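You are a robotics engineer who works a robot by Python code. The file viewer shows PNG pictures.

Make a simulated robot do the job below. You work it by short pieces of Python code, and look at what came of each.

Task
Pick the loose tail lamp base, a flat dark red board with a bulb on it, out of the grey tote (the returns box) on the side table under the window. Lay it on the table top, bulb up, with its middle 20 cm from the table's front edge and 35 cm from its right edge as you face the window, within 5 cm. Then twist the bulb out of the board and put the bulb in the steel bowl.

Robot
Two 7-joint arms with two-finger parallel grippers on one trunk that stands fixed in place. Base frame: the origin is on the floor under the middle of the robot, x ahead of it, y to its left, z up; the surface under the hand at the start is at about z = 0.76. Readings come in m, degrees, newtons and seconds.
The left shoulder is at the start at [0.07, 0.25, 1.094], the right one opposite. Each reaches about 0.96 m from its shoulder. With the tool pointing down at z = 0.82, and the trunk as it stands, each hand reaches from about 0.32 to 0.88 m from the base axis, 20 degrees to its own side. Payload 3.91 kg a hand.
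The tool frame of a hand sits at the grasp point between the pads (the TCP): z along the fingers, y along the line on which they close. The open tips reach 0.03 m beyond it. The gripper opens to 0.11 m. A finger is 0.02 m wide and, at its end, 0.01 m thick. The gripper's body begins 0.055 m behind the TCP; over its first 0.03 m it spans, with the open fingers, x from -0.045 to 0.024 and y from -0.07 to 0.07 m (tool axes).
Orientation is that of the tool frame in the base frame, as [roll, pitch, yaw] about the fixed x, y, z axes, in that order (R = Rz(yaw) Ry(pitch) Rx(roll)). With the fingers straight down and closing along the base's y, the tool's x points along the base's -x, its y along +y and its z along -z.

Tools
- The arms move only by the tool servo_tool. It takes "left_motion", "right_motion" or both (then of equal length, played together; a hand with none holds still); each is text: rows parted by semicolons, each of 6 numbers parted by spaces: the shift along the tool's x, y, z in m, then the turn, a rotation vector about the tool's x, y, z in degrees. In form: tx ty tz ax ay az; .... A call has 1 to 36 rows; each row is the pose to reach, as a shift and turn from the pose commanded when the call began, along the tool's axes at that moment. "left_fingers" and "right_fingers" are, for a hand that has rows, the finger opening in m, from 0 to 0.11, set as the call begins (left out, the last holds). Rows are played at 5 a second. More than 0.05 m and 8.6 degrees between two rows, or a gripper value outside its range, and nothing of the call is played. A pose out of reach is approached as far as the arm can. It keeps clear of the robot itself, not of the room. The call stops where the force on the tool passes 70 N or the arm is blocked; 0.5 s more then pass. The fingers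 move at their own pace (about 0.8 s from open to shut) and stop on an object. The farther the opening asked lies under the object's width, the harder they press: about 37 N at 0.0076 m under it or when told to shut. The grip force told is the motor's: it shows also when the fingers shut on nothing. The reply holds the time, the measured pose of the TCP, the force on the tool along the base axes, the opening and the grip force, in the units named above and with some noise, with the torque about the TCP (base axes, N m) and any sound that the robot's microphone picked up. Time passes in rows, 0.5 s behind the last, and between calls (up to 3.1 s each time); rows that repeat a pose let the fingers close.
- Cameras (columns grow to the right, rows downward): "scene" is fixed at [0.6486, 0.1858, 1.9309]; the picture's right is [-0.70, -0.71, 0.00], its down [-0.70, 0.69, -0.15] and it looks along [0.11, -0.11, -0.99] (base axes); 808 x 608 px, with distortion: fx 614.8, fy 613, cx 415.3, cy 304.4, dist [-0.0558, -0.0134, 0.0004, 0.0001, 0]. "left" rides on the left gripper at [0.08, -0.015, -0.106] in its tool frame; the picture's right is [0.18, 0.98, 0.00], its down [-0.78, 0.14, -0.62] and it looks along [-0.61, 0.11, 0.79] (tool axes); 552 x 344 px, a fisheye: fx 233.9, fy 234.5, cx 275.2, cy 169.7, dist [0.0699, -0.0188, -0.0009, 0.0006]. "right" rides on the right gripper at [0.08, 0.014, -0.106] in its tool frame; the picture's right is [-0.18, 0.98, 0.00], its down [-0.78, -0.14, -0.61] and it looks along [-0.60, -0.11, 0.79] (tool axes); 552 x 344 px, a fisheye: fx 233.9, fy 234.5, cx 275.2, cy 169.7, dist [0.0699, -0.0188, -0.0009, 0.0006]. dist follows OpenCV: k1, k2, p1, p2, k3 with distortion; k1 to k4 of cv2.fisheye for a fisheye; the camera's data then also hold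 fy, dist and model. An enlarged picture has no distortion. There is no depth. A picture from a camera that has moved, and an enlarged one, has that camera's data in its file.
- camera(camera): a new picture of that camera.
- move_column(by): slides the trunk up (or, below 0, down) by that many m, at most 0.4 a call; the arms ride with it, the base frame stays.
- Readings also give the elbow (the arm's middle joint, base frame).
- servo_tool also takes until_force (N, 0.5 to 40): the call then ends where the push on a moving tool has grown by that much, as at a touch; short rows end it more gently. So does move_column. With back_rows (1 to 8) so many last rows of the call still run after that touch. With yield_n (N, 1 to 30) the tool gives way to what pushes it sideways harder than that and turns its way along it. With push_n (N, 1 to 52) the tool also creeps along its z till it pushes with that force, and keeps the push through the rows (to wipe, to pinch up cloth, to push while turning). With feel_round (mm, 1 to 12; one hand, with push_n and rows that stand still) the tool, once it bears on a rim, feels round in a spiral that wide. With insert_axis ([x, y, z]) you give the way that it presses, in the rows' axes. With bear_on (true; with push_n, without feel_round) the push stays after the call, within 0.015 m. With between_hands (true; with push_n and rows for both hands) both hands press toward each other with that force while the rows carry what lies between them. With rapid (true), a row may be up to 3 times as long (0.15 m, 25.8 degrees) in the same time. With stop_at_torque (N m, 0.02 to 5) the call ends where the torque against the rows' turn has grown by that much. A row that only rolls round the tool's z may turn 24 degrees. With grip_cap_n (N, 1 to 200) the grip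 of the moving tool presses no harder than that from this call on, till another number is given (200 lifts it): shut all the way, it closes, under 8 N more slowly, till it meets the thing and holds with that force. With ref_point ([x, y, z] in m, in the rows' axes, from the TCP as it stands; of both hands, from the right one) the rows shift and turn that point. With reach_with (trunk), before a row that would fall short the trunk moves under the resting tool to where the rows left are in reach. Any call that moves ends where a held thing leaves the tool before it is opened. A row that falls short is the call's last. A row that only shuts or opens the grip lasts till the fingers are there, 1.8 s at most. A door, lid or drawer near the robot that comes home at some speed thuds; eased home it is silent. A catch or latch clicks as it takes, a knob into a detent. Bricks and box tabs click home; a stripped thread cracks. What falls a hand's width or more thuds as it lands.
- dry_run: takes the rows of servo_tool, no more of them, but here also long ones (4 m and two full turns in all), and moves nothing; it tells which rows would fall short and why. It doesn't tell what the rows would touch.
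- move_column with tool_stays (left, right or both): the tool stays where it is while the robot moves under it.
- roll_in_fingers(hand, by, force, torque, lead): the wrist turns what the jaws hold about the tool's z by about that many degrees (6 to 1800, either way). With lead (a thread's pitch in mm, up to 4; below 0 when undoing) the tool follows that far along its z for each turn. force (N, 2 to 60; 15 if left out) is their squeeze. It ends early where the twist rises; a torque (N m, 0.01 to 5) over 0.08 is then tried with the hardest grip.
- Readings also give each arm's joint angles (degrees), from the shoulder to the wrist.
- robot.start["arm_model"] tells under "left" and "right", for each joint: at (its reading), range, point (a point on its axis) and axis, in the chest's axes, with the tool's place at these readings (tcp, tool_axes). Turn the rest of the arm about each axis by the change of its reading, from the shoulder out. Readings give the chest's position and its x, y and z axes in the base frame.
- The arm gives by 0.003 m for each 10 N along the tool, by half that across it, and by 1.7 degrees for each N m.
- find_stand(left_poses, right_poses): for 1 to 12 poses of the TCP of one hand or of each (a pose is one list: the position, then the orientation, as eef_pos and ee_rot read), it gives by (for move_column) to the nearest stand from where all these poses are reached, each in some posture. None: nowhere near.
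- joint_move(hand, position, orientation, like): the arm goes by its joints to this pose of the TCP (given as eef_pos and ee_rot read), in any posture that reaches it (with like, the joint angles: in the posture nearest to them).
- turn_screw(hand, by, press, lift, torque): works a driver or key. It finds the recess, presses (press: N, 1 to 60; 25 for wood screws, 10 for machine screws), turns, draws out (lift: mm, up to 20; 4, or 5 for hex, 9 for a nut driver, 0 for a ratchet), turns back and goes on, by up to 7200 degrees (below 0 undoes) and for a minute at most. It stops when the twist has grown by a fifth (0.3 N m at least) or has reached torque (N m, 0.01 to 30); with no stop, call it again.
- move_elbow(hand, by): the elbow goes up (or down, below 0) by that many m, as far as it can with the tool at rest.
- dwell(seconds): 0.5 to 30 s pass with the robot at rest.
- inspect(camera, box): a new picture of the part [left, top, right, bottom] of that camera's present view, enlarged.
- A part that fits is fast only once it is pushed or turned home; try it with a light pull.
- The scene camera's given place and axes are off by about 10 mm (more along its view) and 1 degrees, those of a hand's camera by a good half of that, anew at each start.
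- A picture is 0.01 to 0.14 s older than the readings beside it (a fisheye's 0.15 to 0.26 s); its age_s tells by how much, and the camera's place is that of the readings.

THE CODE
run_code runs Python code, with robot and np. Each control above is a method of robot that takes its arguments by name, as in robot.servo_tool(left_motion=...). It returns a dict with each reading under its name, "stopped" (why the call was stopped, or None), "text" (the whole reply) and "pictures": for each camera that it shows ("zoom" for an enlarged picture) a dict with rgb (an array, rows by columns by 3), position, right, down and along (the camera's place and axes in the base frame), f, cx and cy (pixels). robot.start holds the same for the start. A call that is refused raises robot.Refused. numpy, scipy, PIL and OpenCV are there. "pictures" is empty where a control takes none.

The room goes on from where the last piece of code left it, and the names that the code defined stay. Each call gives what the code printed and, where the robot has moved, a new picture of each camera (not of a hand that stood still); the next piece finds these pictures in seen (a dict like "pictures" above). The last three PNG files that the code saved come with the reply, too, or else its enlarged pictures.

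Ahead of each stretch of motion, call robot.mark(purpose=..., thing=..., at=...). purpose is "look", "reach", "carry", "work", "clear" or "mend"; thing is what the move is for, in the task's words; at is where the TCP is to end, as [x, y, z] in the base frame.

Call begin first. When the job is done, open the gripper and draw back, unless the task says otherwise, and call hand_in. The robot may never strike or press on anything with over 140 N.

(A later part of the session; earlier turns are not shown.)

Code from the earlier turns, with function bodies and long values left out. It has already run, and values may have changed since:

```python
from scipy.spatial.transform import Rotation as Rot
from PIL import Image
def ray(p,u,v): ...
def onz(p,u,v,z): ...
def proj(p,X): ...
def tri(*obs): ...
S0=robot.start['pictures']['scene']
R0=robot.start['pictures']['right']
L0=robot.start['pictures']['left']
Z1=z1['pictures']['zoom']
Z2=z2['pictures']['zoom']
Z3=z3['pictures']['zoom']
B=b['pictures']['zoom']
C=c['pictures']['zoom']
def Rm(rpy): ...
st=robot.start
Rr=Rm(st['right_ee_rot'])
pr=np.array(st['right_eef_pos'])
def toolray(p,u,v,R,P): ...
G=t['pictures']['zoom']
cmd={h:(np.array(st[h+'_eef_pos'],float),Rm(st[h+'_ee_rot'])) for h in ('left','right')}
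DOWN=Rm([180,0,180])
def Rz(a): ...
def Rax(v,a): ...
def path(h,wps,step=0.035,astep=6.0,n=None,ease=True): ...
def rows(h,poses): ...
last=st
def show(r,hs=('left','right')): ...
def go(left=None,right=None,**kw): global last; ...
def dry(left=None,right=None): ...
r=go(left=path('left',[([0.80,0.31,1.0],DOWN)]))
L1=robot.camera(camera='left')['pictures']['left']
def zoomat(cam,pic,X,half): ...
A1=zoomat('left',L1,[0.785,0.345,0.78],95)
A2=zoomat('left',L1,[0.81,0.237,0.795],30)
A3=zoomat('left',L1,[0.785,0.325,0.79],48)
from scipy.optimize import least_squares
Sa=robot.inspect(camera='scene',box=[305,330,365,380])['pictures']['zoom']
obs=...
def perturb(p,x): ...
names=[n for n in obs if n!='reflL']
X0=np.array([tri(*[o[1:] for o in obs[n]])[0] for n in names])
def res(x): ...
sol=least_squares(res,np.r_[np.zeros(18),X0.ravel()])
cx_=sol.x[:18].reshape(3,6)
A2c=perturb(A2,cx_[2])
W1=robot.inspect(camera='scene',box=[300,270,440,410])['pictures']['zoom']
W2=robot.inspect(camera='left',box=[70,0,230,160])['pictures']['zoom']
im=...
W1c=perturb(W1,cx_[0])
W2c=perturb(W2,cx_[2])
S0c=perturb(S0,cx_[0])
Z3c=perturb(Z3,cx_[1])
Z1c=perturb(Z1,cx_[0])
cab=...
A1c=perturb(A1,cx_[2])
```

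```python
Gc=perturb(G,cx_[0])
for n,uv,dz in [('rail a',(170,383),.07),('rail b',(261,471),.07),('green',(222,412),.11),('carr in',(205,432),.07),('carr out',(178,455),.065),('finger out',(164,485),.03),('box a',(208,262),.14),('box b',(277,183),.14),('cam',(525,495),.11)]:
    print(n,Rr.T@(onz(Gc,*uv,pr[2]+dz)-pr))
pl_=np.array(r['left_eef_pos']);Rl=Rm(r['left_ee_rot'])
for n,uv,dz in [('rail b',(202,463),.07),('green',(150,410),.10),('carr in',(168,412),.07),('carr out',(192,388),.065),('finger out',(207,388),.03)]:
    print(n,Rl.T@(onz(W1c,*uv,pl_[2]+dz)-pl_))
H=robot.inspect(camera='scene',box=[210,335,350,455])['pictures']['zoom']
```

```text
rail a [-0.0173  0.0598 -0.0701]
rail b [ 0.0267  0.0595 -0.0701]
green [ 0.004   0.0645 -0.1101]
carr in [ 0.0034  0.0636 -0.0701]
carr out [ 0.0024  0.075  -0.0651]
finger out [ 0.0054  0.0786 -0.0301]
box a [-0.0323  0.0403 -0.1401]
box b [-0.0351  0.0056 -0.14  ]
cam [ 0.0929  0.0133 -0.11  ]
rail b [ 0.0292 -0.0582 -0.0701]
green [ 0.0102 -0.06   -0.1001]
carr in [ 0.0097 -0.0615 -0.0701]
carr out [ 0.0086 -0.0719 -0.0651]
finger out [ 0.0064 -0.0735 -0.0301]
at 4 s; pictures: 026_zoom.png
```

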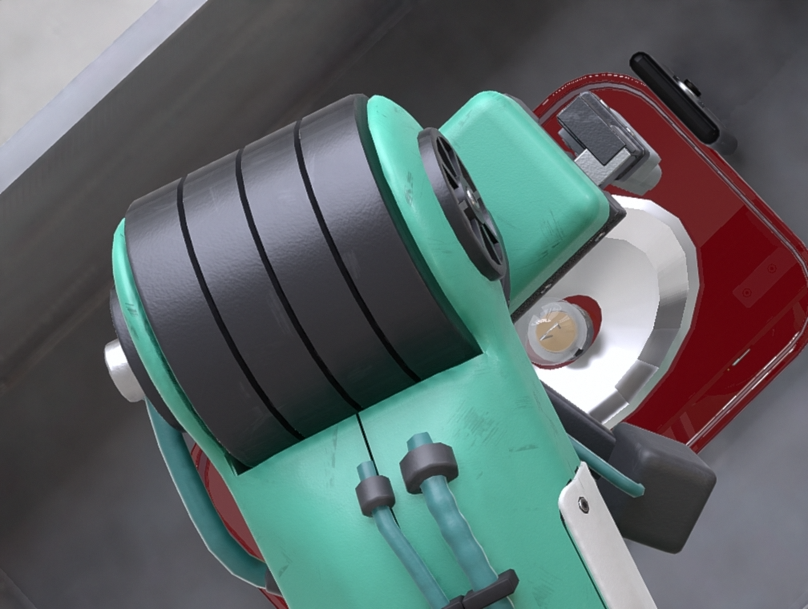

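```python
def sync(h,r=None):
    r=r or last
    cmd[h]=(np.array(r[h+'_eef_pos'],float),Rm(r[h+'_ee_rot']))
sync('left')
RG=Rax([1,0,0],-1.5)@DOWN
robot.mark(purpose='reach',thing='tail lamp base',at=[0.799,0.232,0.817])
r=go(left=path('left',[([0.799,0.25,0.935],RG),([0.799,0.236,0.88],RG)],step=0.025),left_fingers=0.03)
L2=robot.camera(camera='left')['pictures']['left']
B1=zoomat('left',L2,[0.805,0.233,0.83],55)
B2=zoomat('left',L2,[0.792,0.321,0.795],55)
B3=robot.inspect(camera='scene',box=[260,280,400,420])['pictures']['zoom']
```

```text
time: 7.2
left_eef_pos: [0.8025, 0.2358, 0.8805]
left_ee_rot: [-178.7, 0.4, -179.8]
left_force: [-0.5, -0.5, 0.8]
left_moment: [0.0, 0.0, -0.01]
left_grip_width: 0.0298
left_gripper_force: 0.0
left_joint angles: [86.3, 21.1, -84.5, 45.7, 85.5, -89.4, 24.5]
left_elbow: [0.4537, 0.3738, 1.0716]
right_eef_pos: [0.6772, -0.0635, 1.114]
right_ee_rot: [-179.9, -0.1, -180.0]
right_force: [0.0, 0.0, 0.0]
right_moment: [0.0, -0.02, 0.01]
right_grip_width: 0.1102
right_gripper_force: 0.0
right_joint angles: [96.9, 13.2, -66.8, 66.9, 86.3, -115.4, 54.2]
right_elbow: [0.4614, -0.3227, 1.1506]
left joints allow a turn about the tool's z of: [190.0, -150.0]
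trunk travel left (down, up): [-0.529, 0.411]
chest position: [0.0052, -0.0002, 1.0945]
chest axes: [[1.0, 0.0, -0.0051], [0.0, 1.0, -0.0004], [0.0051, 0.0004, 1.0]]
at 7 s; pictures: scene, left, 029_zoom.png, 030_zoom.png, 031_zoom.png
```

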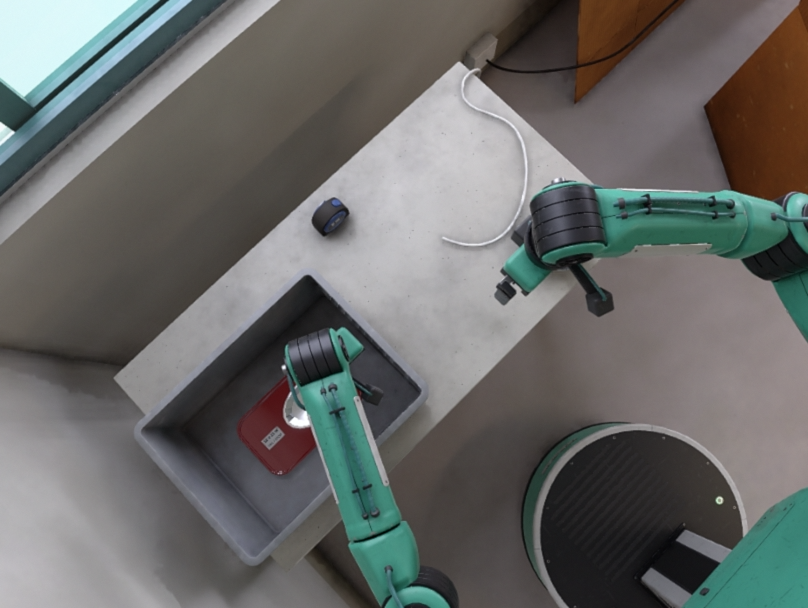

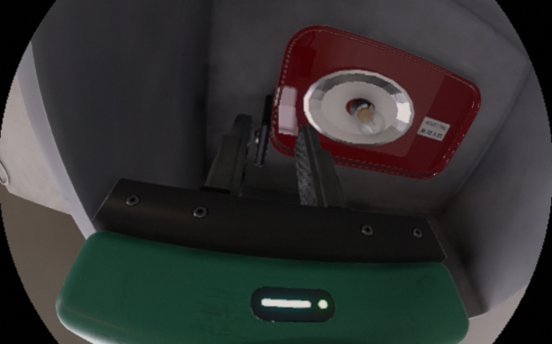

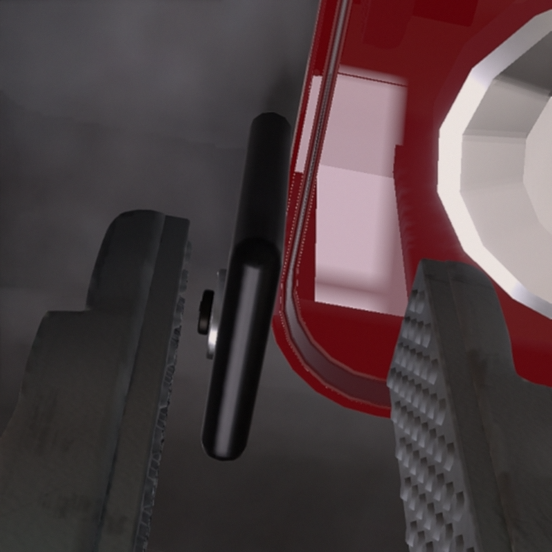

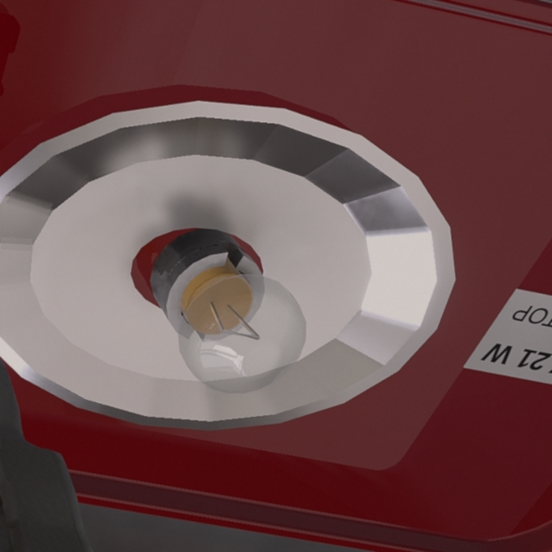

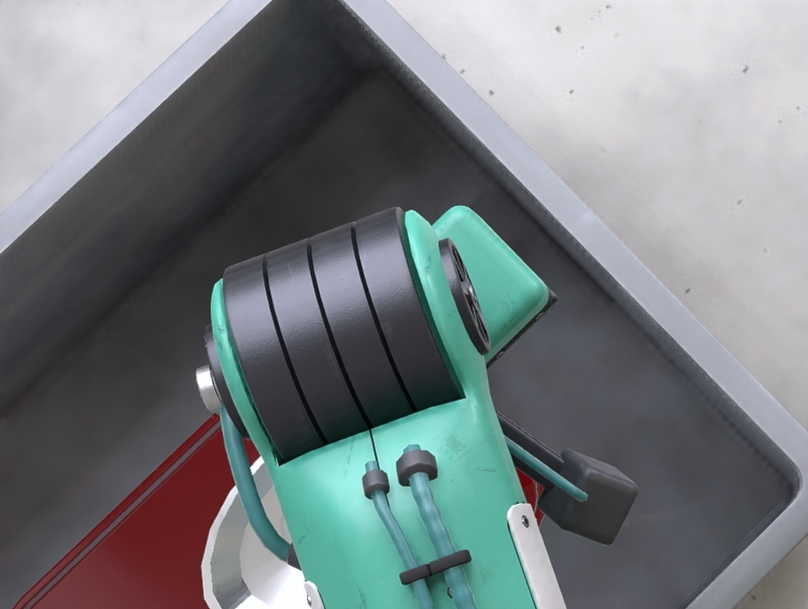

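```python
print('near',tri((A2,203,296),(B1,259,260)),'far',tri((A2,203,526),(B1,224,440)),'base',tri((A2,276,214),(B1,270,130)))
print('brass',tri((A3,245,335),(B2,219,304)),'glass',tri((A3,243,359),(B2,242,333)),'l1',tri((A1,330.5,336),(B2,466,367)))
def ony(p,u,v,y):
    o,d=ray(p,u,v);return o+d*(y-o[1])/d[1]
def onx(p,u,v,x):
    o,d=ray(p,u,v);return o+d*(x-o[0])/d[0]
print('button',onx(B1,205,312,0.818))
pl_=np.array(r['left_eef_pos']);Rl=Rm(r['left_ee_rot'])
for uv in [(189,219),(420,260)]:
    o,d=toolray(B1,*uv,Rl,pl_);print(o+d*(0.03-o[2])/d[2])
print('refl',tri((A2,456,208),(B1,439,133)),tri((A3,449,317),(B2,446,230)))
```

```text
near (array([0.801 , 0.2286, 0.8293]), [0.000225347766340299, 0.00022534776634036696]) far (array([0.8384, 0.228 , 0.8266]), [0.0004382856311383849, 0.0004382856311384875]) base (array([0.8017, 0.2281, 0.7729]), [3.2491653639396594e-05, 3.2491653639394256e-05])
brass (array([0.7939, 0.3192, 0.7882]), [5.7431539689797504e-05, 5.74315396896928e-05]) glass (array([0.7948, 0.319 , 0.8037]), [0.0013272763152964932, 0.0013272763152964197]) l1 (array([0.8067, 0.4   , 0.7665]), [0.00048649898815391295, 0.00048649898815356313])
button [0.818  0.2215 0.8181]
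[ 0.0171 -0.0169  0.03  ]
[0.0167 0.0141 0.03  ]
refl (array([0.7942, 0.2598, 0.7774]), [0.0002316888578966762, 0.00023168885789670313]) (array([0.7812, 0.3816, 0.7557]), [0.004327166482385148, 0.004327166482385324])
at 7 s; pictures: none, as the robot has not moved
```

```python
poseA=(np.array([0.7973,0.3091,1.0021]),Rm([179.9,0,179.9]))
poseB=(pl_,Rl)
# exact tool pose behind each picture from the nominal mount
def toolpose(pic,h):
    s=1 if h=='left' else -1
    M=Mount[h];R=np.c_[pic['right'],pic['down'],pic['along']]@M.T
    return pic['position']-R@np.array([0.08,-0.015 if h=='left' else 0.014,-0.106]),R
Mount={h:Rm(st[h+'_ee_rot']).T@np.c_[p['right'],p['down'],p['along']] for h,p in (('left',L0),('right',R0))}
def hc(p,pose,x):
    return perturb(p,np.r_[pose[1]@x[:3],pose[1]@x[3:]])
fo=[(A1,poseA,(387,455),(1,0.055)),(A1,poseA,(360,505),(-1,0.055)),(W2,poseA,(471,425),(1,-0.055)),(W2,poseA,(473,478),(-1,-0.055)),(B1,poseB,(189,219),(1,-0.0149)),(B1,poseB,(420,260),(1,0.0149))]
for p,po,uv,(sx,y) in fo:
    o,d=toolray(p,*uv,po[1],po[0]);print(sx,y,o+d*(0.03-o[2])/d[2])
def res2(x):
    e=[]
    for p,po,uv,(sx,y) in fo:
        o,d=ray(hc(p,po,x[:6]),*uv);e+=list(np.cross(po[0]+po[1]@np.array([sx*x[6],y+np.sign(y)*x[7],0.03])-o,d)/0.0004)
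    return np.r_[e,x[:3]/0.004,x[3:6]/np.radians(.5),(x[6]-0.01)/0.003,x[7]/0.001]
s2=least_squares(res2,np.r_[np.zeros(6),0.01,0]);print(s2.cost,s2.x[:3],np.degrees(s2.x[3:6]),s2.x[6:])
cl=s2.x[:6]
a2,b1=hc(A2,poseA,cl),hc(B1,poseB,cl)
print('near',tri((a2,203,296),(b1,259,260)),'far',tri((a2,203,526),(b1,224,440)),'base',tri((a2,276,214),(b1,270,130)))
a3,b2=hc(A3,poseA,cl),hc(B2,poseB,cl)
print('brass',tri((a3,245,335),(b2,219,304)),'glass',tri((a3,243,359),(b2,242,333)))
```

```text
1 0.055 [0.0153 0.0535 0.03  ]
-1 0.055 [-0.0024  0.0524  0.03  ]
1 -0.055 [ 0.0151 -0.0575  0.03  ]
-1 -0.055 [-0.0042 -0.0577  0.03  ]
1 -0.0149 [ 0.0171 -0.0169  0.03  ]
1 0.0149 [0.0167 0.0141 0.03  ]
14.011233992120905 [-0.0052 -0.0002 -0.0004] [-0.7565 -0.2685 -0.0889] [0.0098 0.0007]
near (array([0.8092, 0.231 , 0.8252]), [0.00014474268750305075, 0.00014474268750310626]) far (array([0.8467, 0.2306, 0.8239]), [9.114112195335078e-05, 9.114112195340618e-05]) base (array([0.8104, 0.2311, 0.7667]), [0.00020312924895358144, 0.00020312924895344694])
brass (array([0.8012, 0.3235, 0.7866]), [4.92499624803268e-05, 4.924996248031193e-05]) glass (array([0.802 , 0.3231, 0.8024]), [0.001331821534238989, 0.0013318215342390423])
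at 7 s; pictures: none, as the robot has not moved
```

```python
sync('left')
robot.mark(purpose='reach',thing='tail lamp base',at=[0.808,0.232,0.814])
r=go(left=path('left',[([0.807,0.2335,0.855],RG),([0.808,0.232,0.814],RG)],step=0.02),until_force=8)
L3=robot.camera(camera='left')['pictures']['left']
C1=zoomat('left',L3,[0.80,0.232,0.815],60)
```

```text
time: 10.2
left_eef_pos: [0.8075, 0.2338, 0.8134]
left_ee_rot: [-178.3, -0.1, -179.9]
left_force: [0.8, -0.5, 0.1]
left_moment: [0.02, 0.02, 0.0]
left_grip_width: 0.0298
left_gripper_force: 0.1
left_joint angles: [81.2, 18.3, -83.9, 40.2, 83.5, -84.9, 21.7]
left_elbow: [0.4522, 0.3589, 1.0416]
right_eef_pos: [0.6774, -0.0635, 1.1143]
right_ee_rot: [-179.9, -0.1, -180.0]
right_force: [0.0, -0.6, -0.1]
right_moment: [0.02, 0.0, -0.01]
right_grip_width: 0.1102
right_gripper_force: 0.1
right_joint angles: [97.0, 13.2, -66.8, 66.9, 86.3, -115.4, 54.2]
right_elbow: [0.4608, -0.3222, 1.1512]
left joints allow a turn about the tool's z of: [190.0, -150.0]
trunk travel left (down, up): [-0.529, 0.411]
chest position: [0.0054, -0.0002, 1.0944]
chest axes: [[1.0, 0.0, -0.0053], [0.0, 1.0, -0.0004], [0.0053, 0.0004, 1.0]]
at 10 s; pictures: scene, left, 035_zoom.png
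```

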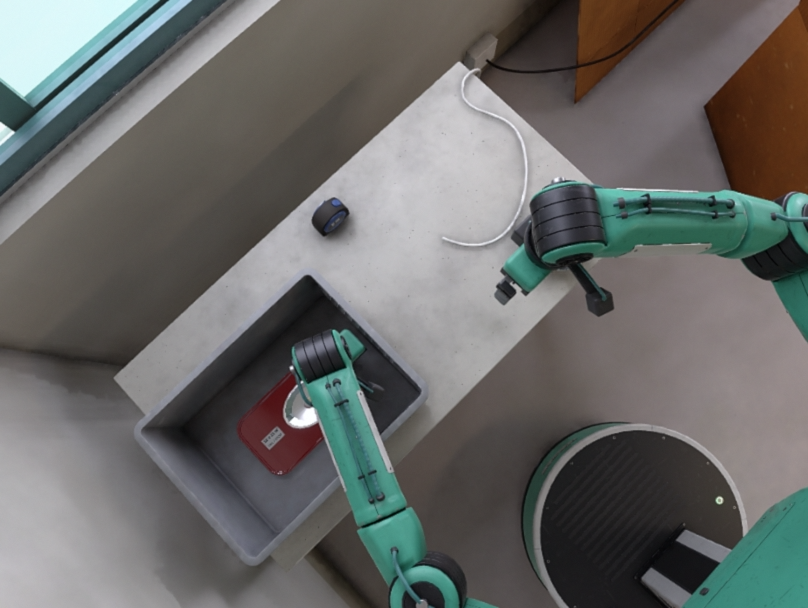

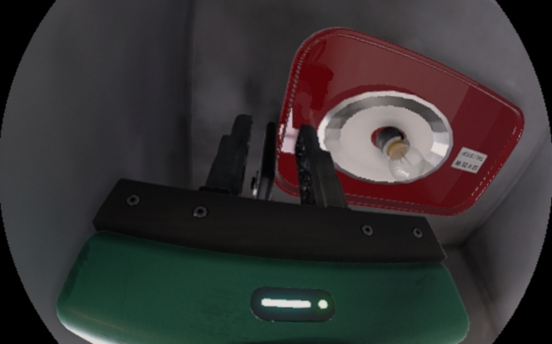

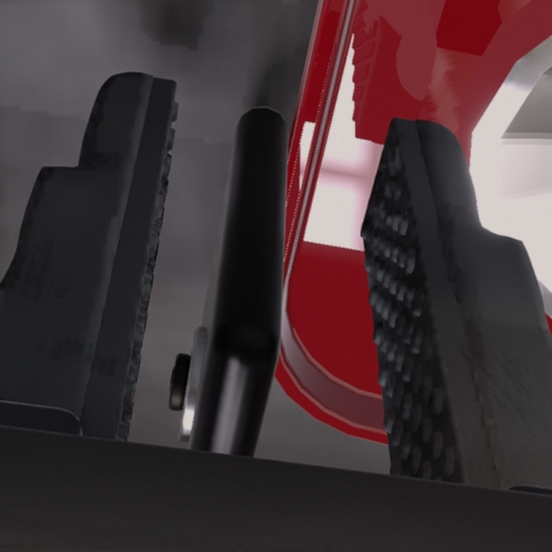

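```python
poseC=(np.array(r['left_eef_pos']),Rm(r['left_ee_rot']))
c1=hc(C1,poseC,cl)
def intool(X,po): return po[1].T@(X-po[0])
for n,ob in dict(near=[(a2,203,296),(b1,259,260),(c1,246,345)],base=[(a2,276,214),(b1,270,130),(c1,261,128)],button=[(b1,205,312),(c1,180,382)],buttonnear=[(b1,208,290),(c1,184,354)]).items():
    X,e=tri(*ob);print(n,X,e,intool(X,poseC))
print(intool(onx(c1,180,382,0.828),poseC))
```

```text
near [0.8094 0.2308 0.8246] [0.000262098160019958, 0.00020744738785086433, 0.000316828223126816] [-0.0019 -0.0033 -0.0111]
base [0.8104 0.231  0.7671] [0.00039396685531767247, 2.978488181311568e-05, 0.00037622085407426164] [-0.003  -0.0014  0.0464]
button [0.8279 0.2237 0.8122] [5.2589474762534835e-05, 5.2589474762533046e-05] [-0.0204 -0.0101  0.0015]
buttonnear [0.8247 0.2237 0.81  ] [5.352772520459026e-05, 5.352772520465627e-05] [-0.0172 -0.0101  0.0037]
[-0.0205 -0.01    0.0015]
at 10 s; pictures: none, as the robot has not moved
```

```python
sync('left')
RG2=Rax([1,0,0],-0.8)@DOWN
P=np.array([0.8075,0.2318,0.8135])
r=go(left=[(P,RG2)]*4,left_fingers=0.0)
if 0.003<r['left_grip_width']<0.011 and not r['stopped']:
    robot.mark(purpose='carry',thing='tail lamp base',at=[0.6995,-0.0727,0.811])
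    r=go(left=path('left',[([0.8075,0.238,0.86],RG2)],step=0.012))
    L4=robot.camera(camera='left')['pictures']['left']
    print(robot.camera(camera='scene')['text'])
```

```text
time: 11.1
left_eef_pos: [0.8064, 0.231, 0.8138]
left_ee_rot: [-179.8, -0.1, 179.8]
left_force: [-0.4, -0.3, -0.3]
left_mean force: [-0.24, 0.08, 0.59]
left_moment: [0.2, -0.14, -0.07]
left_grip_width: 0.0082
left_gripper_force: 37.4
left_joint angles: [81.4, 17.7, -84.6, 40.3, 82.7, -85.2, 22.2]
left_elbow: [0.4532, 0.3539, 1.0403]
right_eef_pos: [0.6773, -0.0636, 1.1144]
right_ee_rot: [-179.9, -0.1, -180.0]
right_force: [-1.3, -0.6, 0.0]
right_mean force: [0.24, 0.06, -0.08]
right_moment: [0.01, 0.02, -0.01]
right_grip_width: 0.1102
right_gripper_force: 0.0
right_joint angles: [97.0, 13.2, -66.8, 66.9, 86.3, -115.4, 54.2]
right_elbow: [0.4608, -0.3222, 1.1512]
left joints allow a turn about the tool's z of: [190.0, -150.0]
trunk travel left (down, up): [-0.529, 0.411]
chest position: [0.0052, -0.0004, 1.0944]
chest axes: [[1.0, 0.0, -0.0052], [0.0, 1.0, -0.0003], [0.0052, 0.0003, 1.0]]
time: 13.0
left_eef_pos: [0.8074, 0.2357, 0.8593]
left_ee_rot: [-179.2, -0.2, 179.9]
left_force: [0.4, 0.0, -2.6]
left_moment: [-0.1, 0.05, 0.0]
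left_grip_width: 0.0081
left_gripper_force: 36.7
left_joint angles: [85.3, 19.3, -85.4, 42.2, 85.4, -88.4, 22.6]
left_elbow: [0.4524, 0.3618, 1.0631]
right_eef_pos: [0.6775, -0.0633, 1.1143]
right_ee_rot: [-179.9, -0.1, -180.0]
right_force: [-0.1, 0.4, -0.3]
right_moment: [0.0, 0.01, -0.01]
right_grip_width: 0.1102
right_gripper_force: 0.0
right_joint angles: [97.1, 13.1, -66.7, 66.7, 86.3, -115.5, 54.2]
right_elbow: [0.4599, -0.3253, 1.1498]
left joints allow a turn about the tool's z of: [190.0, -150.0]
trunk travel left (down, up): [-0.529, 0.411]
chest position: [0.0054, 0.0006, 1.0931]
chest axes: [[1.0, 0.0, -0.0054], [0.0, 1.0, -0.0005], [0.0054, 0.0005, 1.0]]
taken
at 13 s; pictures: scene, left
```

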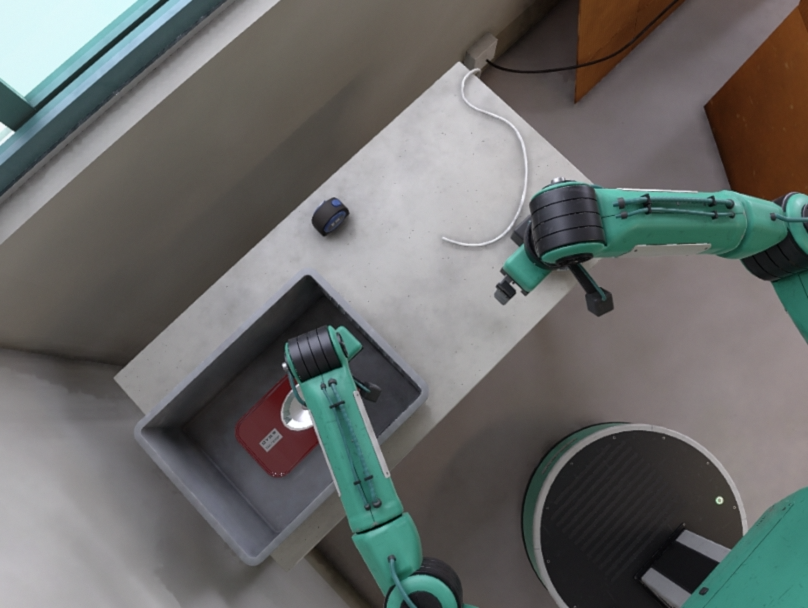

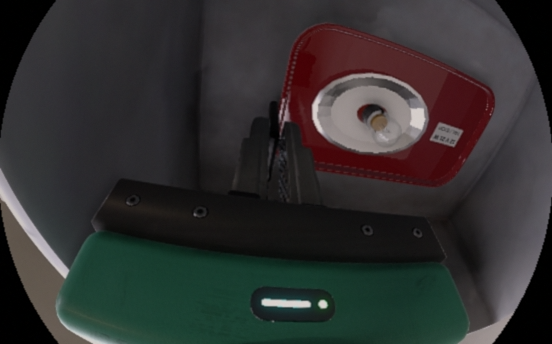

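```python
D1=robot.inspect(camera='left',box=[215,85,335,205])['pictures']['zoom']
D2=robot.inspect(camera='left',box=[270,15,500,200])['pictures']['zoom']
D3=robot.inspect(camera='scene',box=[220,330,380,490])['pictures']['zoom']
def br(p,n,g=0.6): Image.fromarray(np.clip((p['rgb']/255.)**g*270,0,255).astype(np.uint8)).save(n)
br(D1,'d1.png',0.5);br(D2,'d2.png');br(D3,'d3.png',1)
```

```text
at 13 s; pictures: d1.png, d2.png, d3.png
```

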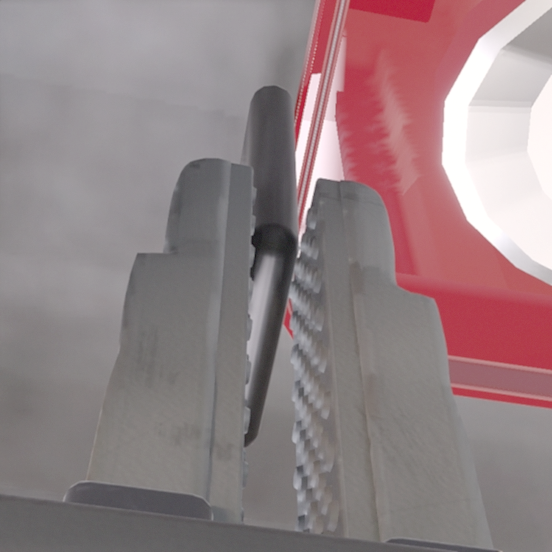

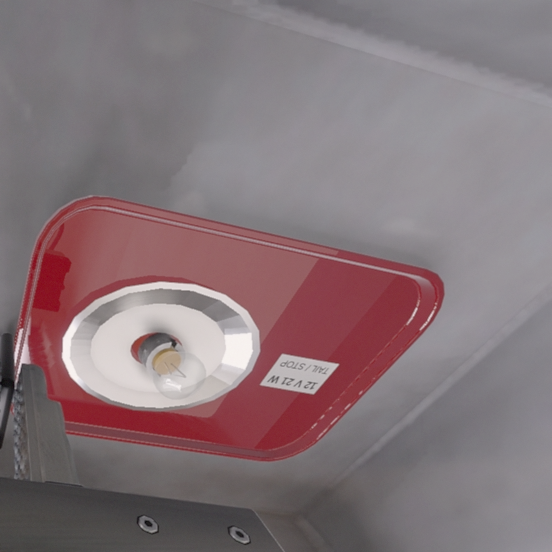

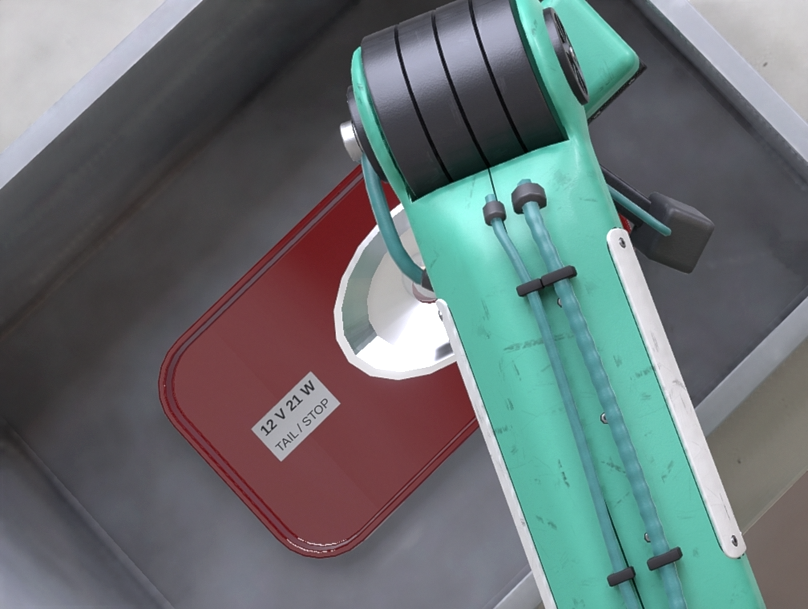

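```python
poseD=(np.array(r['left_eef_pos']),Rm(r['left_ee_rot']))
d1=hc(D1,poseD,cl);d2=hc(D2,poseD,cl)
for n,uv in dict(near=(273,247),base=(271,103),far=(243,425)).items():
    o,d=toolray(d1,*uv,poseD[1],poseD[0])
    print(n,[o+d*(x-o[0])/d[0] for x in ((-0.002,-0.005) if n!='far' else (-0.039,-0.042))])
# scene camera into the kinematic frame
cs=cx_[0].copy();cs[:3]+=[0.0085,0.0008,0]
d3=perturb(D3,cs);z1c=perturb(Z1,cs);a1=hc(A1,poseA,cl)
for n,(p,q,p0,q0) in dict(l1=((311,372),(261,385),(320,363),(330.5,336)),l2=((340,405),(282,354),(349,397),(341,296)),l3=((281,462),(337,362),(290,453),(405,307)),l4=((251,428),(312,394),(260,420),(390.5,345))).items():
    print(n,tri((d3,*p),(d2,*q)),tri((z1c,*p0),(a1,*q0)))
# PnP
mp={'near':[0.8094,0.2308,0.8246],'base':[0.8100,0.231,0.7671],'far':[0.8467,0.2306,0.8243],'brass':[0.8012,0.3235,0.7866]}
for n,q0 in dict(l1=(330.5,336),l2=(341,296),l3=(405,307),l4=(390.5,345)).items(): mp[n]=onz(a1,*q0,0.769)
ob={'near':(d1,273,247),'base':(d1,271,103),'far':(d1,243,425),'brass':(d2,169,365),'l1':(d2,261,385),'l2':(d2,282,354),'l3':(d2,337,362),'l4':(d2,312,394)}
ob2={'l1':(d3,311,372),'l2':(d3,340,405),'l3':(d3,281,462),'l4':(d3,251,428)}
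O=np.array([0.81,0.231,0.767])
def rr(x):
    e=[]
    for D in (ob,ob2):
      for n,o_ in D.items():
        o,d=ray(*o_);X=O+x[:3]+Rot.from_rotvec(x[3:]).apply(np.array(mp[n])-O);e+=list(np.cross(X-o,d)*(1000 if D is ob else 300))
    return e
s=least_squares(rr,np.zeros(6));print(s.cost,s.x[:3],np.degrees(s.x[3:]))
print(tri((a1,330.5,336),(b2,466,367)))
```

```text
near [array([-0.002 ,  0.002 ,  0.0305]), array([-0.005 ,  0.0026,  0.0357])]
base [array([-0.002 ,  0.0021,  0.0856]), array([-0.005 ,  0.0027,  0.0929])]
far [array([-0.039 ,  0.0034,  0.0318]), array([-0.042 ,  0.0038,  0.0354])]
l1 (array([0.8101, 0.4047, 0.7751]), [0.0002619112191332356, 0.0002619112191330294]) (array([0.8075, 0.3954, 0.7944]), [0.0006550276948782914, 0.0006550276948784943])
l2 (array([0.7888, 0.4055, 0.7731]), [6.610974341311559e-05, 6.610974341320446e-05]) (array([0.7875, 0.3978, 0.7833]), [3.5441854080482046e-05, 3.544185408054779e-05])
l3 (array([0.7885, 0.4451, 0.7712]), [0.0005716342514654946, 0.0005716342514655927]) (array([0.7874, 0.4367, 0.7821]), [0.0005410797917554865, 0.0005410797917555741])
l4 (array([0.8109, 0.4442, 0.7734]), [0.0002765306349530216, 0.0002765306349532121]) (array([0.809 , 0.4364, 0.7841]), [0.0006068152111134863, 0.0006068152111134801])
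5.008532155586317 [-0.0007  0.0056  0.0051] [-1.3747 -0.0527  0.0347]
(array([0.8137, 0.4049, 0.7671]), [0.0005694654938527767, 0.0005694654938529174])
at 13 s; pictures: none, as the robot has not moved
```

```python
r=robot.dwell(seconds=1.0);last=r;print(r['text'])
E1=robot.inspect(camera='left',box=[215,85,335,205])['pictures']['zoom'];br(E1,'e1.png',0.5)
```

```text
time: 14.0
left_eef_pos: [0.8074, 0.2356, 0.8592]
left_ee_rot: [-179.4, -0.2, 179.9]
left_force: [-0.3, 0.5, -1.1]
left_mean force: [0.13, 0.27, -1.24]
left_moment: [-0.07, 0.01, 0.02]
left_grip_width: 0.0081
left_gripper_force: 36.4
left_joint angles: [85.3, 19.3, -85.4, 42.1, 85.4, -88.4, 22.6]
left_elbow: [0.4524, 0.3618, 1.0631]
right_eef_pos: [0.6774, -0.0634, 1.1143]
right_ee_rot: [-179.9, -0.1, -180.0]
right_force: [0.7, -0.2, 1.2]
right_mean force: [-0.09, 0.11, 0.27]
right_moment: [-0.01, -0.04, 0.02]
right_grip_width: 0.1102
right_gripper_force: 0.0
right_joint angles: [97.1, 13.1, -66.7, 66.8, 86.3, -115.5, 54.2]
right_elbow: [0.4599, -0.3253, 1.1498]
trunk travel left (down, up): [-0.529, 0.411]
chest position: [0.0054, 0.0007, 1.0931]
chest axes: [[1.0, 0.0, -0.0054], [0.0, 1.0, -0.0005], [0.0054, 0.0005, 1.0]]
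at 14 s; pictures: scene, e1.png
```

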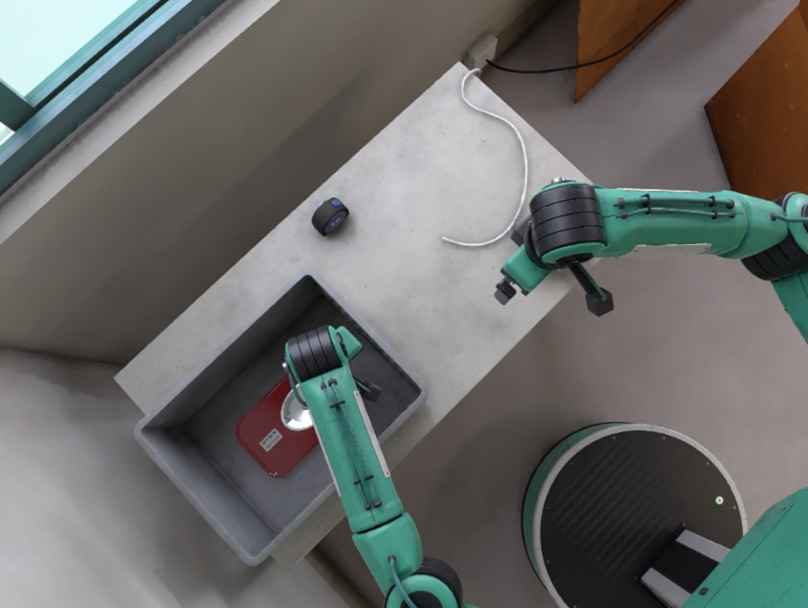

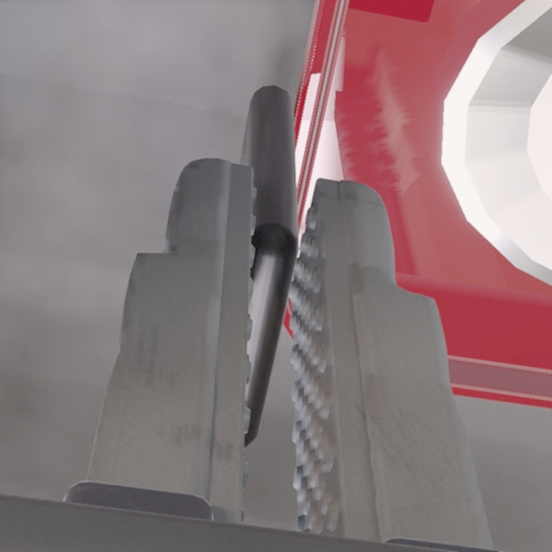

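```python
sync('left')
robot.mark(purpose='mend',thing='tail lamp base',at=[0.8074,0.2356,0.851])
P,Rc=cmd['left']
r=go(left=[(P+[0,0,-0.002*i],Rc) for i in range(1,8)],until_force=6)
E2=robot.inspect(camera='left',box=[215,85,335,205])['pictures']['zoom'];br(E2,'e2.png',0.5)
E3=robot.inspect(camera='left',box=[345,90,415,160])['pictures']['zoom'];br(E3,'e3.png',0.8)
```

```text
time: 15.5
left_eef_pos: [0.8069, 0.2368, 0.8567]
left_ee_rot: [-179.5, 0.0, 179.9]
left_force: [0.7, 0.4, 1.2]
left_moment: [0.1, -0.19, -0.02]
left_grip_width: 0.0081
left_gripper_force: 36.8
left_joint angles: [85.0, 19.1, -85.2, 41.9, 84.9, -88.2, 22.5]
left_elbow: [0.453, 0.3622, 1.0606]
right_eef_pos: [0.6774, -0.0634, 1.1143]
right_ee_rot: [-179.9, -0.1, -180.0]
right_force: [-0.4, -1.1, 0.6]
right_moment: [0.03, -0.04, 0.02]
right_grip_width: 0.1102
right_gripper_force: 0.1
right_joint angles: [97.1, 13.1, -66.8, 66.7, 86.3, -115.5, 54.2]
right_elbow: [0.4599, -0.3253, 1.1498]
left joints allow a turn about the tool's z of: [190.0, -150.0]
trunk travel left (down, up): [-0.528, 0.412]
chest position: [0.0051, 0.0005, 1.093]
chest axes: [[1.0, 0.0, -0.0051], [0.0, 1.0, -0.0003], [0.0051, 0.0003, 1.0]]
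stopped in row 5 (left hand): the force on the tool changed by as much as was asked; the commanded pose now lies on the row's line, as far along as the tool got
at 16 s; pictures: scene, left, e2.png, e3.png
```

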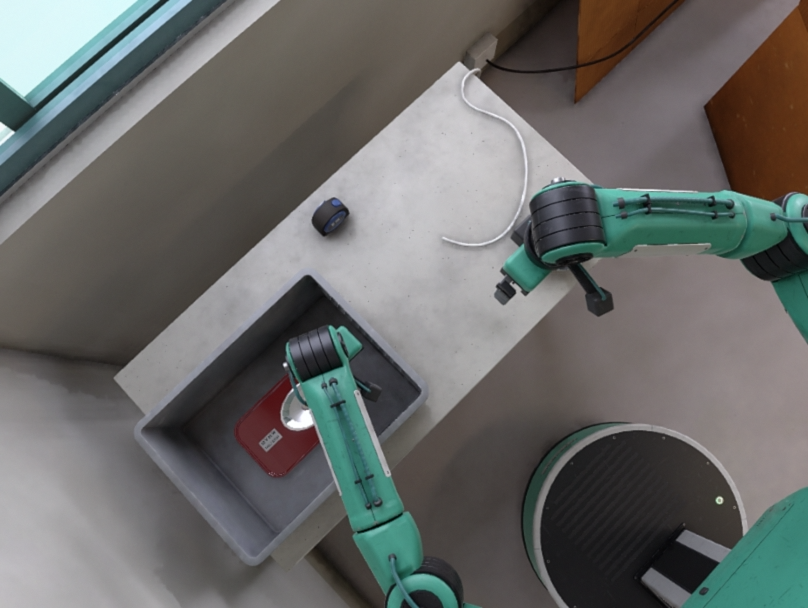

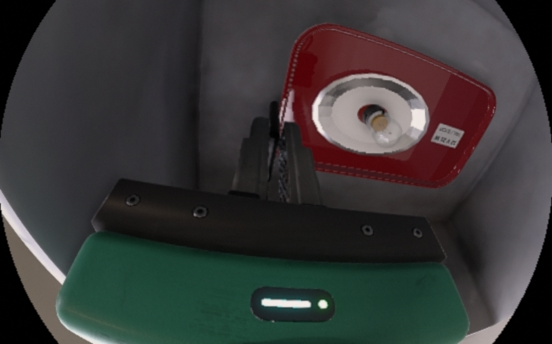

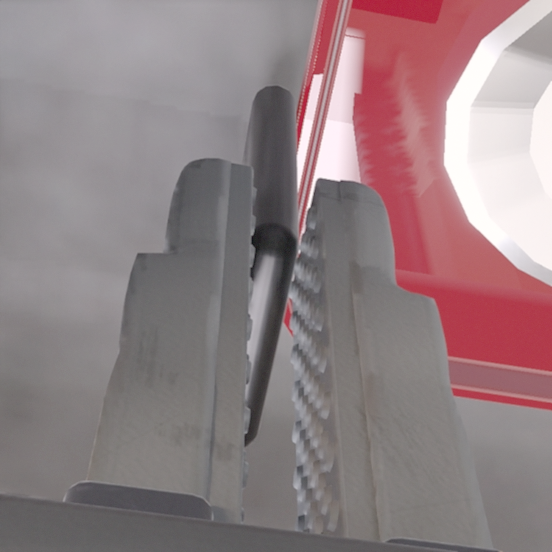

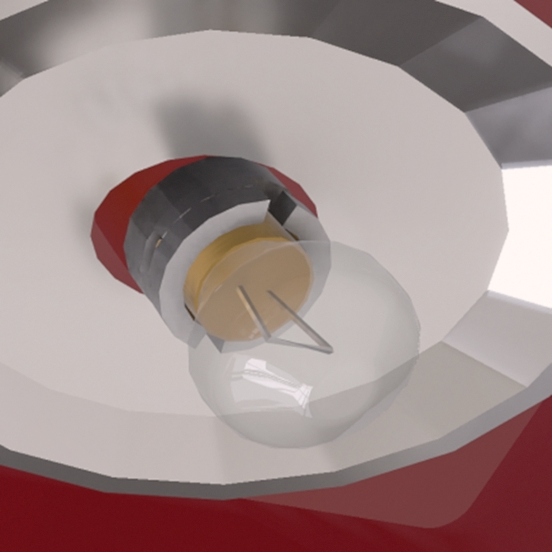

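```python
poseE=(np.array(r['left_eef_pos']),Rm(r['left_ee_rot']))
e3=hc(E3,poseE,cl)
for n,uv,w in [('glass',(304,344),232),('brass',(254,288),130),('sock top',(245,277),176),('sock base',(207,228),165)]:
    X=onx(e3,*uv,0.8008);print(n,X,w/e3['f']*np.linalg.norm(X-e3['position']))
e2=hc(E2,poseE,cl)
print(onx(e2,273,103,0.8095),onx(e2,274,247,0.809))
ctr=onx(e3,245,277,0.8008)
for n,uv in dict(s1a=(268,203),s1b=(298,209),s2a=(190,345),s2b=(218,353)).items():
    d=onz(e3,*uv,ctr[2])-ctr;print(n,d,np.degrees(np.arctan2(d[1],d[0])))
for z in (0.776,0.778,0.78):
    d=onz(e3,157,243,z)-ctr;print('pin',d,np.hypot(*d[:2]),np.degrees(np.arctan2(d[1],d[0])))
```

```text
glass [0.8008 0.33   0.8016] 0.03270504234868149
brass [0.8008 0.3296 0.7865] 0.019388030090964525
sock top [0.8008 0.3297 0.7832] 0.026573029477992807
sock base [0.8008 0.3303 0.7674] 0.026431632197184744
[0.8095 0.2371 0.7689] [0.809  0.237  0.8255]
s1a [-0.0102 -0.0019  0.    ] -169.3350990628581
s1b [-0.0102  0.0023  0.    ] 167.20663445531954
s2a [ 0.0109 -0.0027  0.    ] -14.099482528666744
s2b [0.0113 0.0017 0.    ] 8.317001400286625
pin [ 0.0002 -0.0099 -0.0072] 0.009921594819676275 -88.84323954606148
pin [-0.0005 -0.011  -0.0052] 0.010981010051236924 -92.85484581066422
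pin [-0.0013 -0.012  -0.0032] 0.012084683956613149 -96.1475193534823
at 16 s; pictures: none, as the robot has not moved
```

```python
sync('left')
robot.mark(purpose='mend',thing='tail lamp base',at=[0.8008,0.330,0.815])
p=[cmd['left']]*3+path('left',[([0.806,0.241,0.878],DOWN),([0.803,0.285,0.885],DOWN),([0.801,0.329,0.862],DOWN),([0.8008,0.330,0.815],DOWN)],step=0.018)
r=go(left=p,left_fingers=0.046)
L5=robot.camera(camera='left')['pictures']['left']
F1=zoomat('left',L5,[0.795,0.33,0.80],65)
poseF=(np.array(r['left_eef_pos']),Rm(r['left_ee_rot']));f1=hc(F1,poseF,cl)
print(proj(f1,[0.8008,0.33,0.8016]),proj(f1,[0.8008,0.33,0.7832]))
br(F1,'f1.png',0.8)
```

```text
time: 19.5
left_eef_pos: [0.8007, 0.3304, 0.8134]
left_ee_rot: [-179.7, 0.0, 179.7]
left_force: [-0.2, 0.2, 0.4]
left_moment: [-0.05, 0.01, 0.0]
left_grip_width: 0.0458
left_gripper_force: 0.1
left_joint angles: [81.3, 26.0, -84.2, 41.3, 83.5, -85.1, 15.0]
left_elbow: [0.432, 0.4062, 1.0412]
right_eef_pos: [0.6774, -0.0632, 1.1144]
right_ee_rot: [-179.9, -0.1, -180.0]
right_force: [-0.1, 0.1, 0.7]
right_moment: [0.01, 0.0, 0.01]
right_grip_width: 0.1102
right_gripper_force: 0.0
right_joint angles: [97.1, 13.1, -66.8, 66.8, 86.3, -115.5, 54.2]
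right_elbow: [0.4599, -0.3253, 1.1498]
left joints allow a turn about the tool's z of: [180.0, -160.0]
trunk travel left (down, up): [-0.528, 0.412]
chest position: [0.0058, 0.0003, 1.0934]
chest axes: [[1.0, 0.0, -0.0052], [0.0, 1.0, -0.0007], [0.0052, 0.0007, 1.0]]
[265.0211 289.3029] [263.2161 228.6283]
at 20 s; pictures: scene, left, f1.png
```

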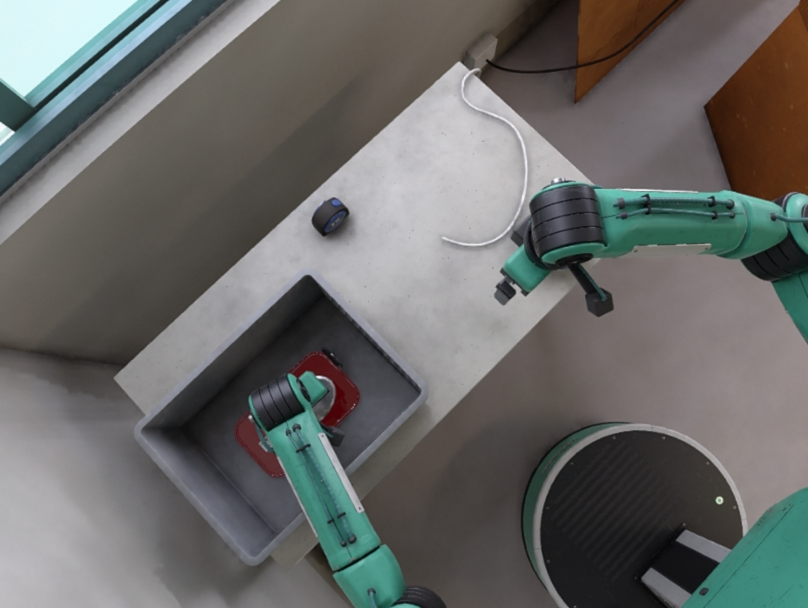

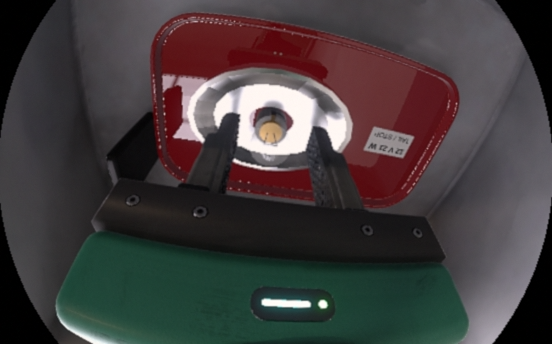

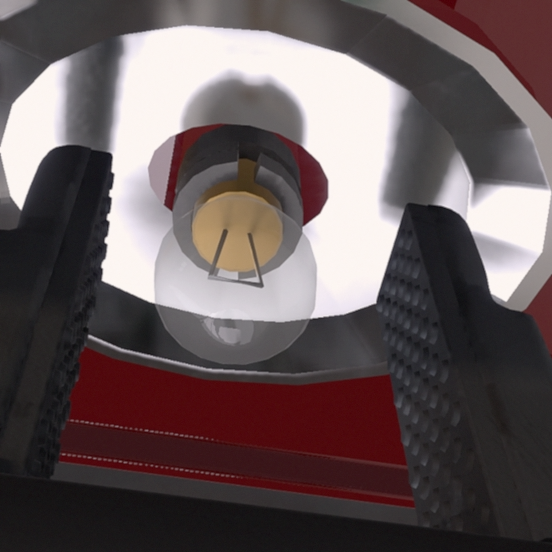

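```python
print(onz(f1,236,283,0.8016),onz(f1,238,218,0.7832),tri((f1,236,283),(e3,304,344)),tri((f1,237,232),(e3,254,288)))
print({k:v for k,v in F1.items() if k!='rgb'});print({k:v for k,v in E3.items() if k!='rgb'})
for uv in [(111,154),(409,204)]:
    o,d=toolray(f1,*uv,poseF[1],poseF[0]);print(o+d*(0.03-o[2])/d[2])
F2=robot.inspect(camera='scene',box=[220,330,380,490])['pictures']['zoom']
```

```text
[0.8005 0.3256 0.8016] [0.7996 0.3256 0.7832] (array([0.7972, 0.3252, 0.8082]), [0.000756317905220555, 0.0007563179052205711]) (array([0.7975, 0.3252, 0.793 ]), [0.0007065630056661427, 0.0007065630056661287])
{'position': array([0.7212, 0.3145, 0.9191]), 'right': array([-0.1739,  0.9847, -0.0048]), 'down': array([0.7765, 0.1401, 0.6144]), 'along': array([ 0.6058,  0.1032, -0.789 ]), 'f': 933.5, 'cx': 254.5, 'cy': 379.3, 'age_s': 0.216}
{'position': array([0.7267, 0.2231, 0.9605]), 'right': array([-0.1758,  0.9844, -0.0074]), 'down': array([0.7775, 0.1435, 0.6123]), 'along': array([ 0.6038,  0.1019, -0.7906]), 'f': 1446.6, 'cx': -442.6, 'cy': 589.5, 'age_s': 0.2}
[ 0.0088 -0.026   0.03  ]
[0.0085 0.0222 0.03  ]
at 20 s; pictures: 056_zoom.png
```

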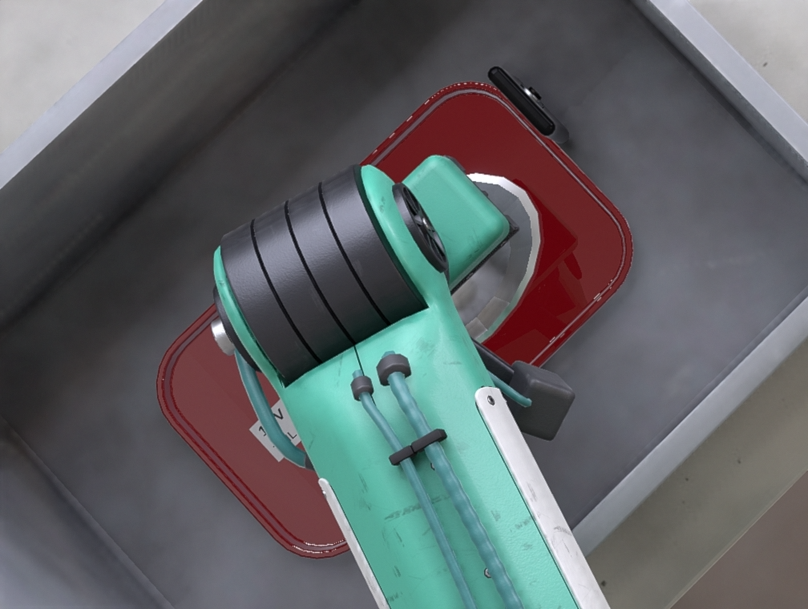

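```python
sync('left')
robot.mark(purpose='reach',thing='tail lamp base',at=[0.8005,0.3275,0.815])
P=np.array([0.8005,0.3275,0.815])
r=go(left=[(P,DOWN)]*6,left_fingers=0.0,grip_cap_n=15)
G0=robot.inspect(camera='left',box=[140,10,460,215])['pictures']['zoom'];br(G0,'g0.png',0.8)
if 0.018<r['left_grip_width']<0.029 and not r['stopped']:
    robot.mark(purpose='carry',thing='tail lamp base',at=[0.7766,-0.021,0.812])
    r=go(left=path('left',[([0.8005,0.3275,0.85],DOWN)],step=0.01))
    G1=robot.inspect(camera='left',box=[140,10,460,215])['pictures']['zoom'];br(G1,'g1.png',0.8)
```

```text
time: 21.1
left_eef_pos: [0.8007, 0.3281, 0.8157]
left_ee_rot: [179.9, -0.2, -179.8]
left_force: [1.7, 0.9, 1.4]
left_mean force: [0.38, 0.01, 0.42]
left_moment: [0.0, -0.09, -0.02]
left_grip_width: 0.0234
left_gripper_force: 13.5
left_joint angles: [81.5, 25.7, -84.2, 41.4, 83.2, -85.5, 15.7]
left_elbow: [0.4343, 0.4053, 1.0414]
right_eef_pos: [0.6773, -0.0632, 1.1144]
right_ee_rot: [-179.9, -0.1, -180.0]
right_force: [0.2, 0.5, -0.5]
right_mean force: [0.16, 0.09, -0.15]
right_moment: [0.0, 0.01, -0.02]
right_grip_width: 0.1102
right_gripper_force: 0.0
right_joint angles: [97.1, 13.1, -66.8, 66.8, 86.3, -115.5, 54.2]
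right_elbow: [0.4599, -0.3253, 1.1498]
left joints allow a turn about the tool's z of: [180.0, -150.0]
trunk travel left (down, up): [-0.528, 0.412]
chest position: [0.0057, 0.0002, 1.0934]
chest axes: [[1.0, 0.0, -0.0051], [0.0, 1.0, -0.0007], [0.0051, 0.0007, 1.0]]
time: 22.8
left_eef_pos: [0.8006, 0.327, 0.8483]
left_ee_rot: [180.0, -0.2, -179.7]
left_force: [-0.3, -0.4, -1.7]
left_moment: [-0.03, 0.0, 0.03]
left_grip_width: 0.023
left_gripper_force: 13.5
left_joint angles: [83.7, 26.5, -83.1, 43.0, 83.1, -88.5, 16.4]
left_elbow: [0.4337, 0.409, 1.0557]
right_eef_pos: [0.6776, -0.0631, 1.1143]
right_ee_rot: [-179.9, -0.1, -180.0]
right_force: [-0.6, -0.1, 0.3]
right_moment: [0.0, 0.01, 0.0]
right_grip_width: 0.1102
right_gripper_force: 0.0
right_joint angles: [97.1, 13.1, -66.8, 66.8, 86.3, -115.5, 54.2]
right_elbow: [0.4599, -0.3253, 1.1498]
left joints allow a turn about the tool's z of: [180.0, -150.0]
trunk travel left (down, up): [-0.528, 0.412]
chest position: [0.0061, 0.0004, 1.0934]
chest axes: [[1.0, 0.0, -0.0055], [0.0, 1.0, -0.0008], [0.0055, 0.0008, 1.0]]
at 23 s; pictures: scene, left, g0.png, g1.png
```

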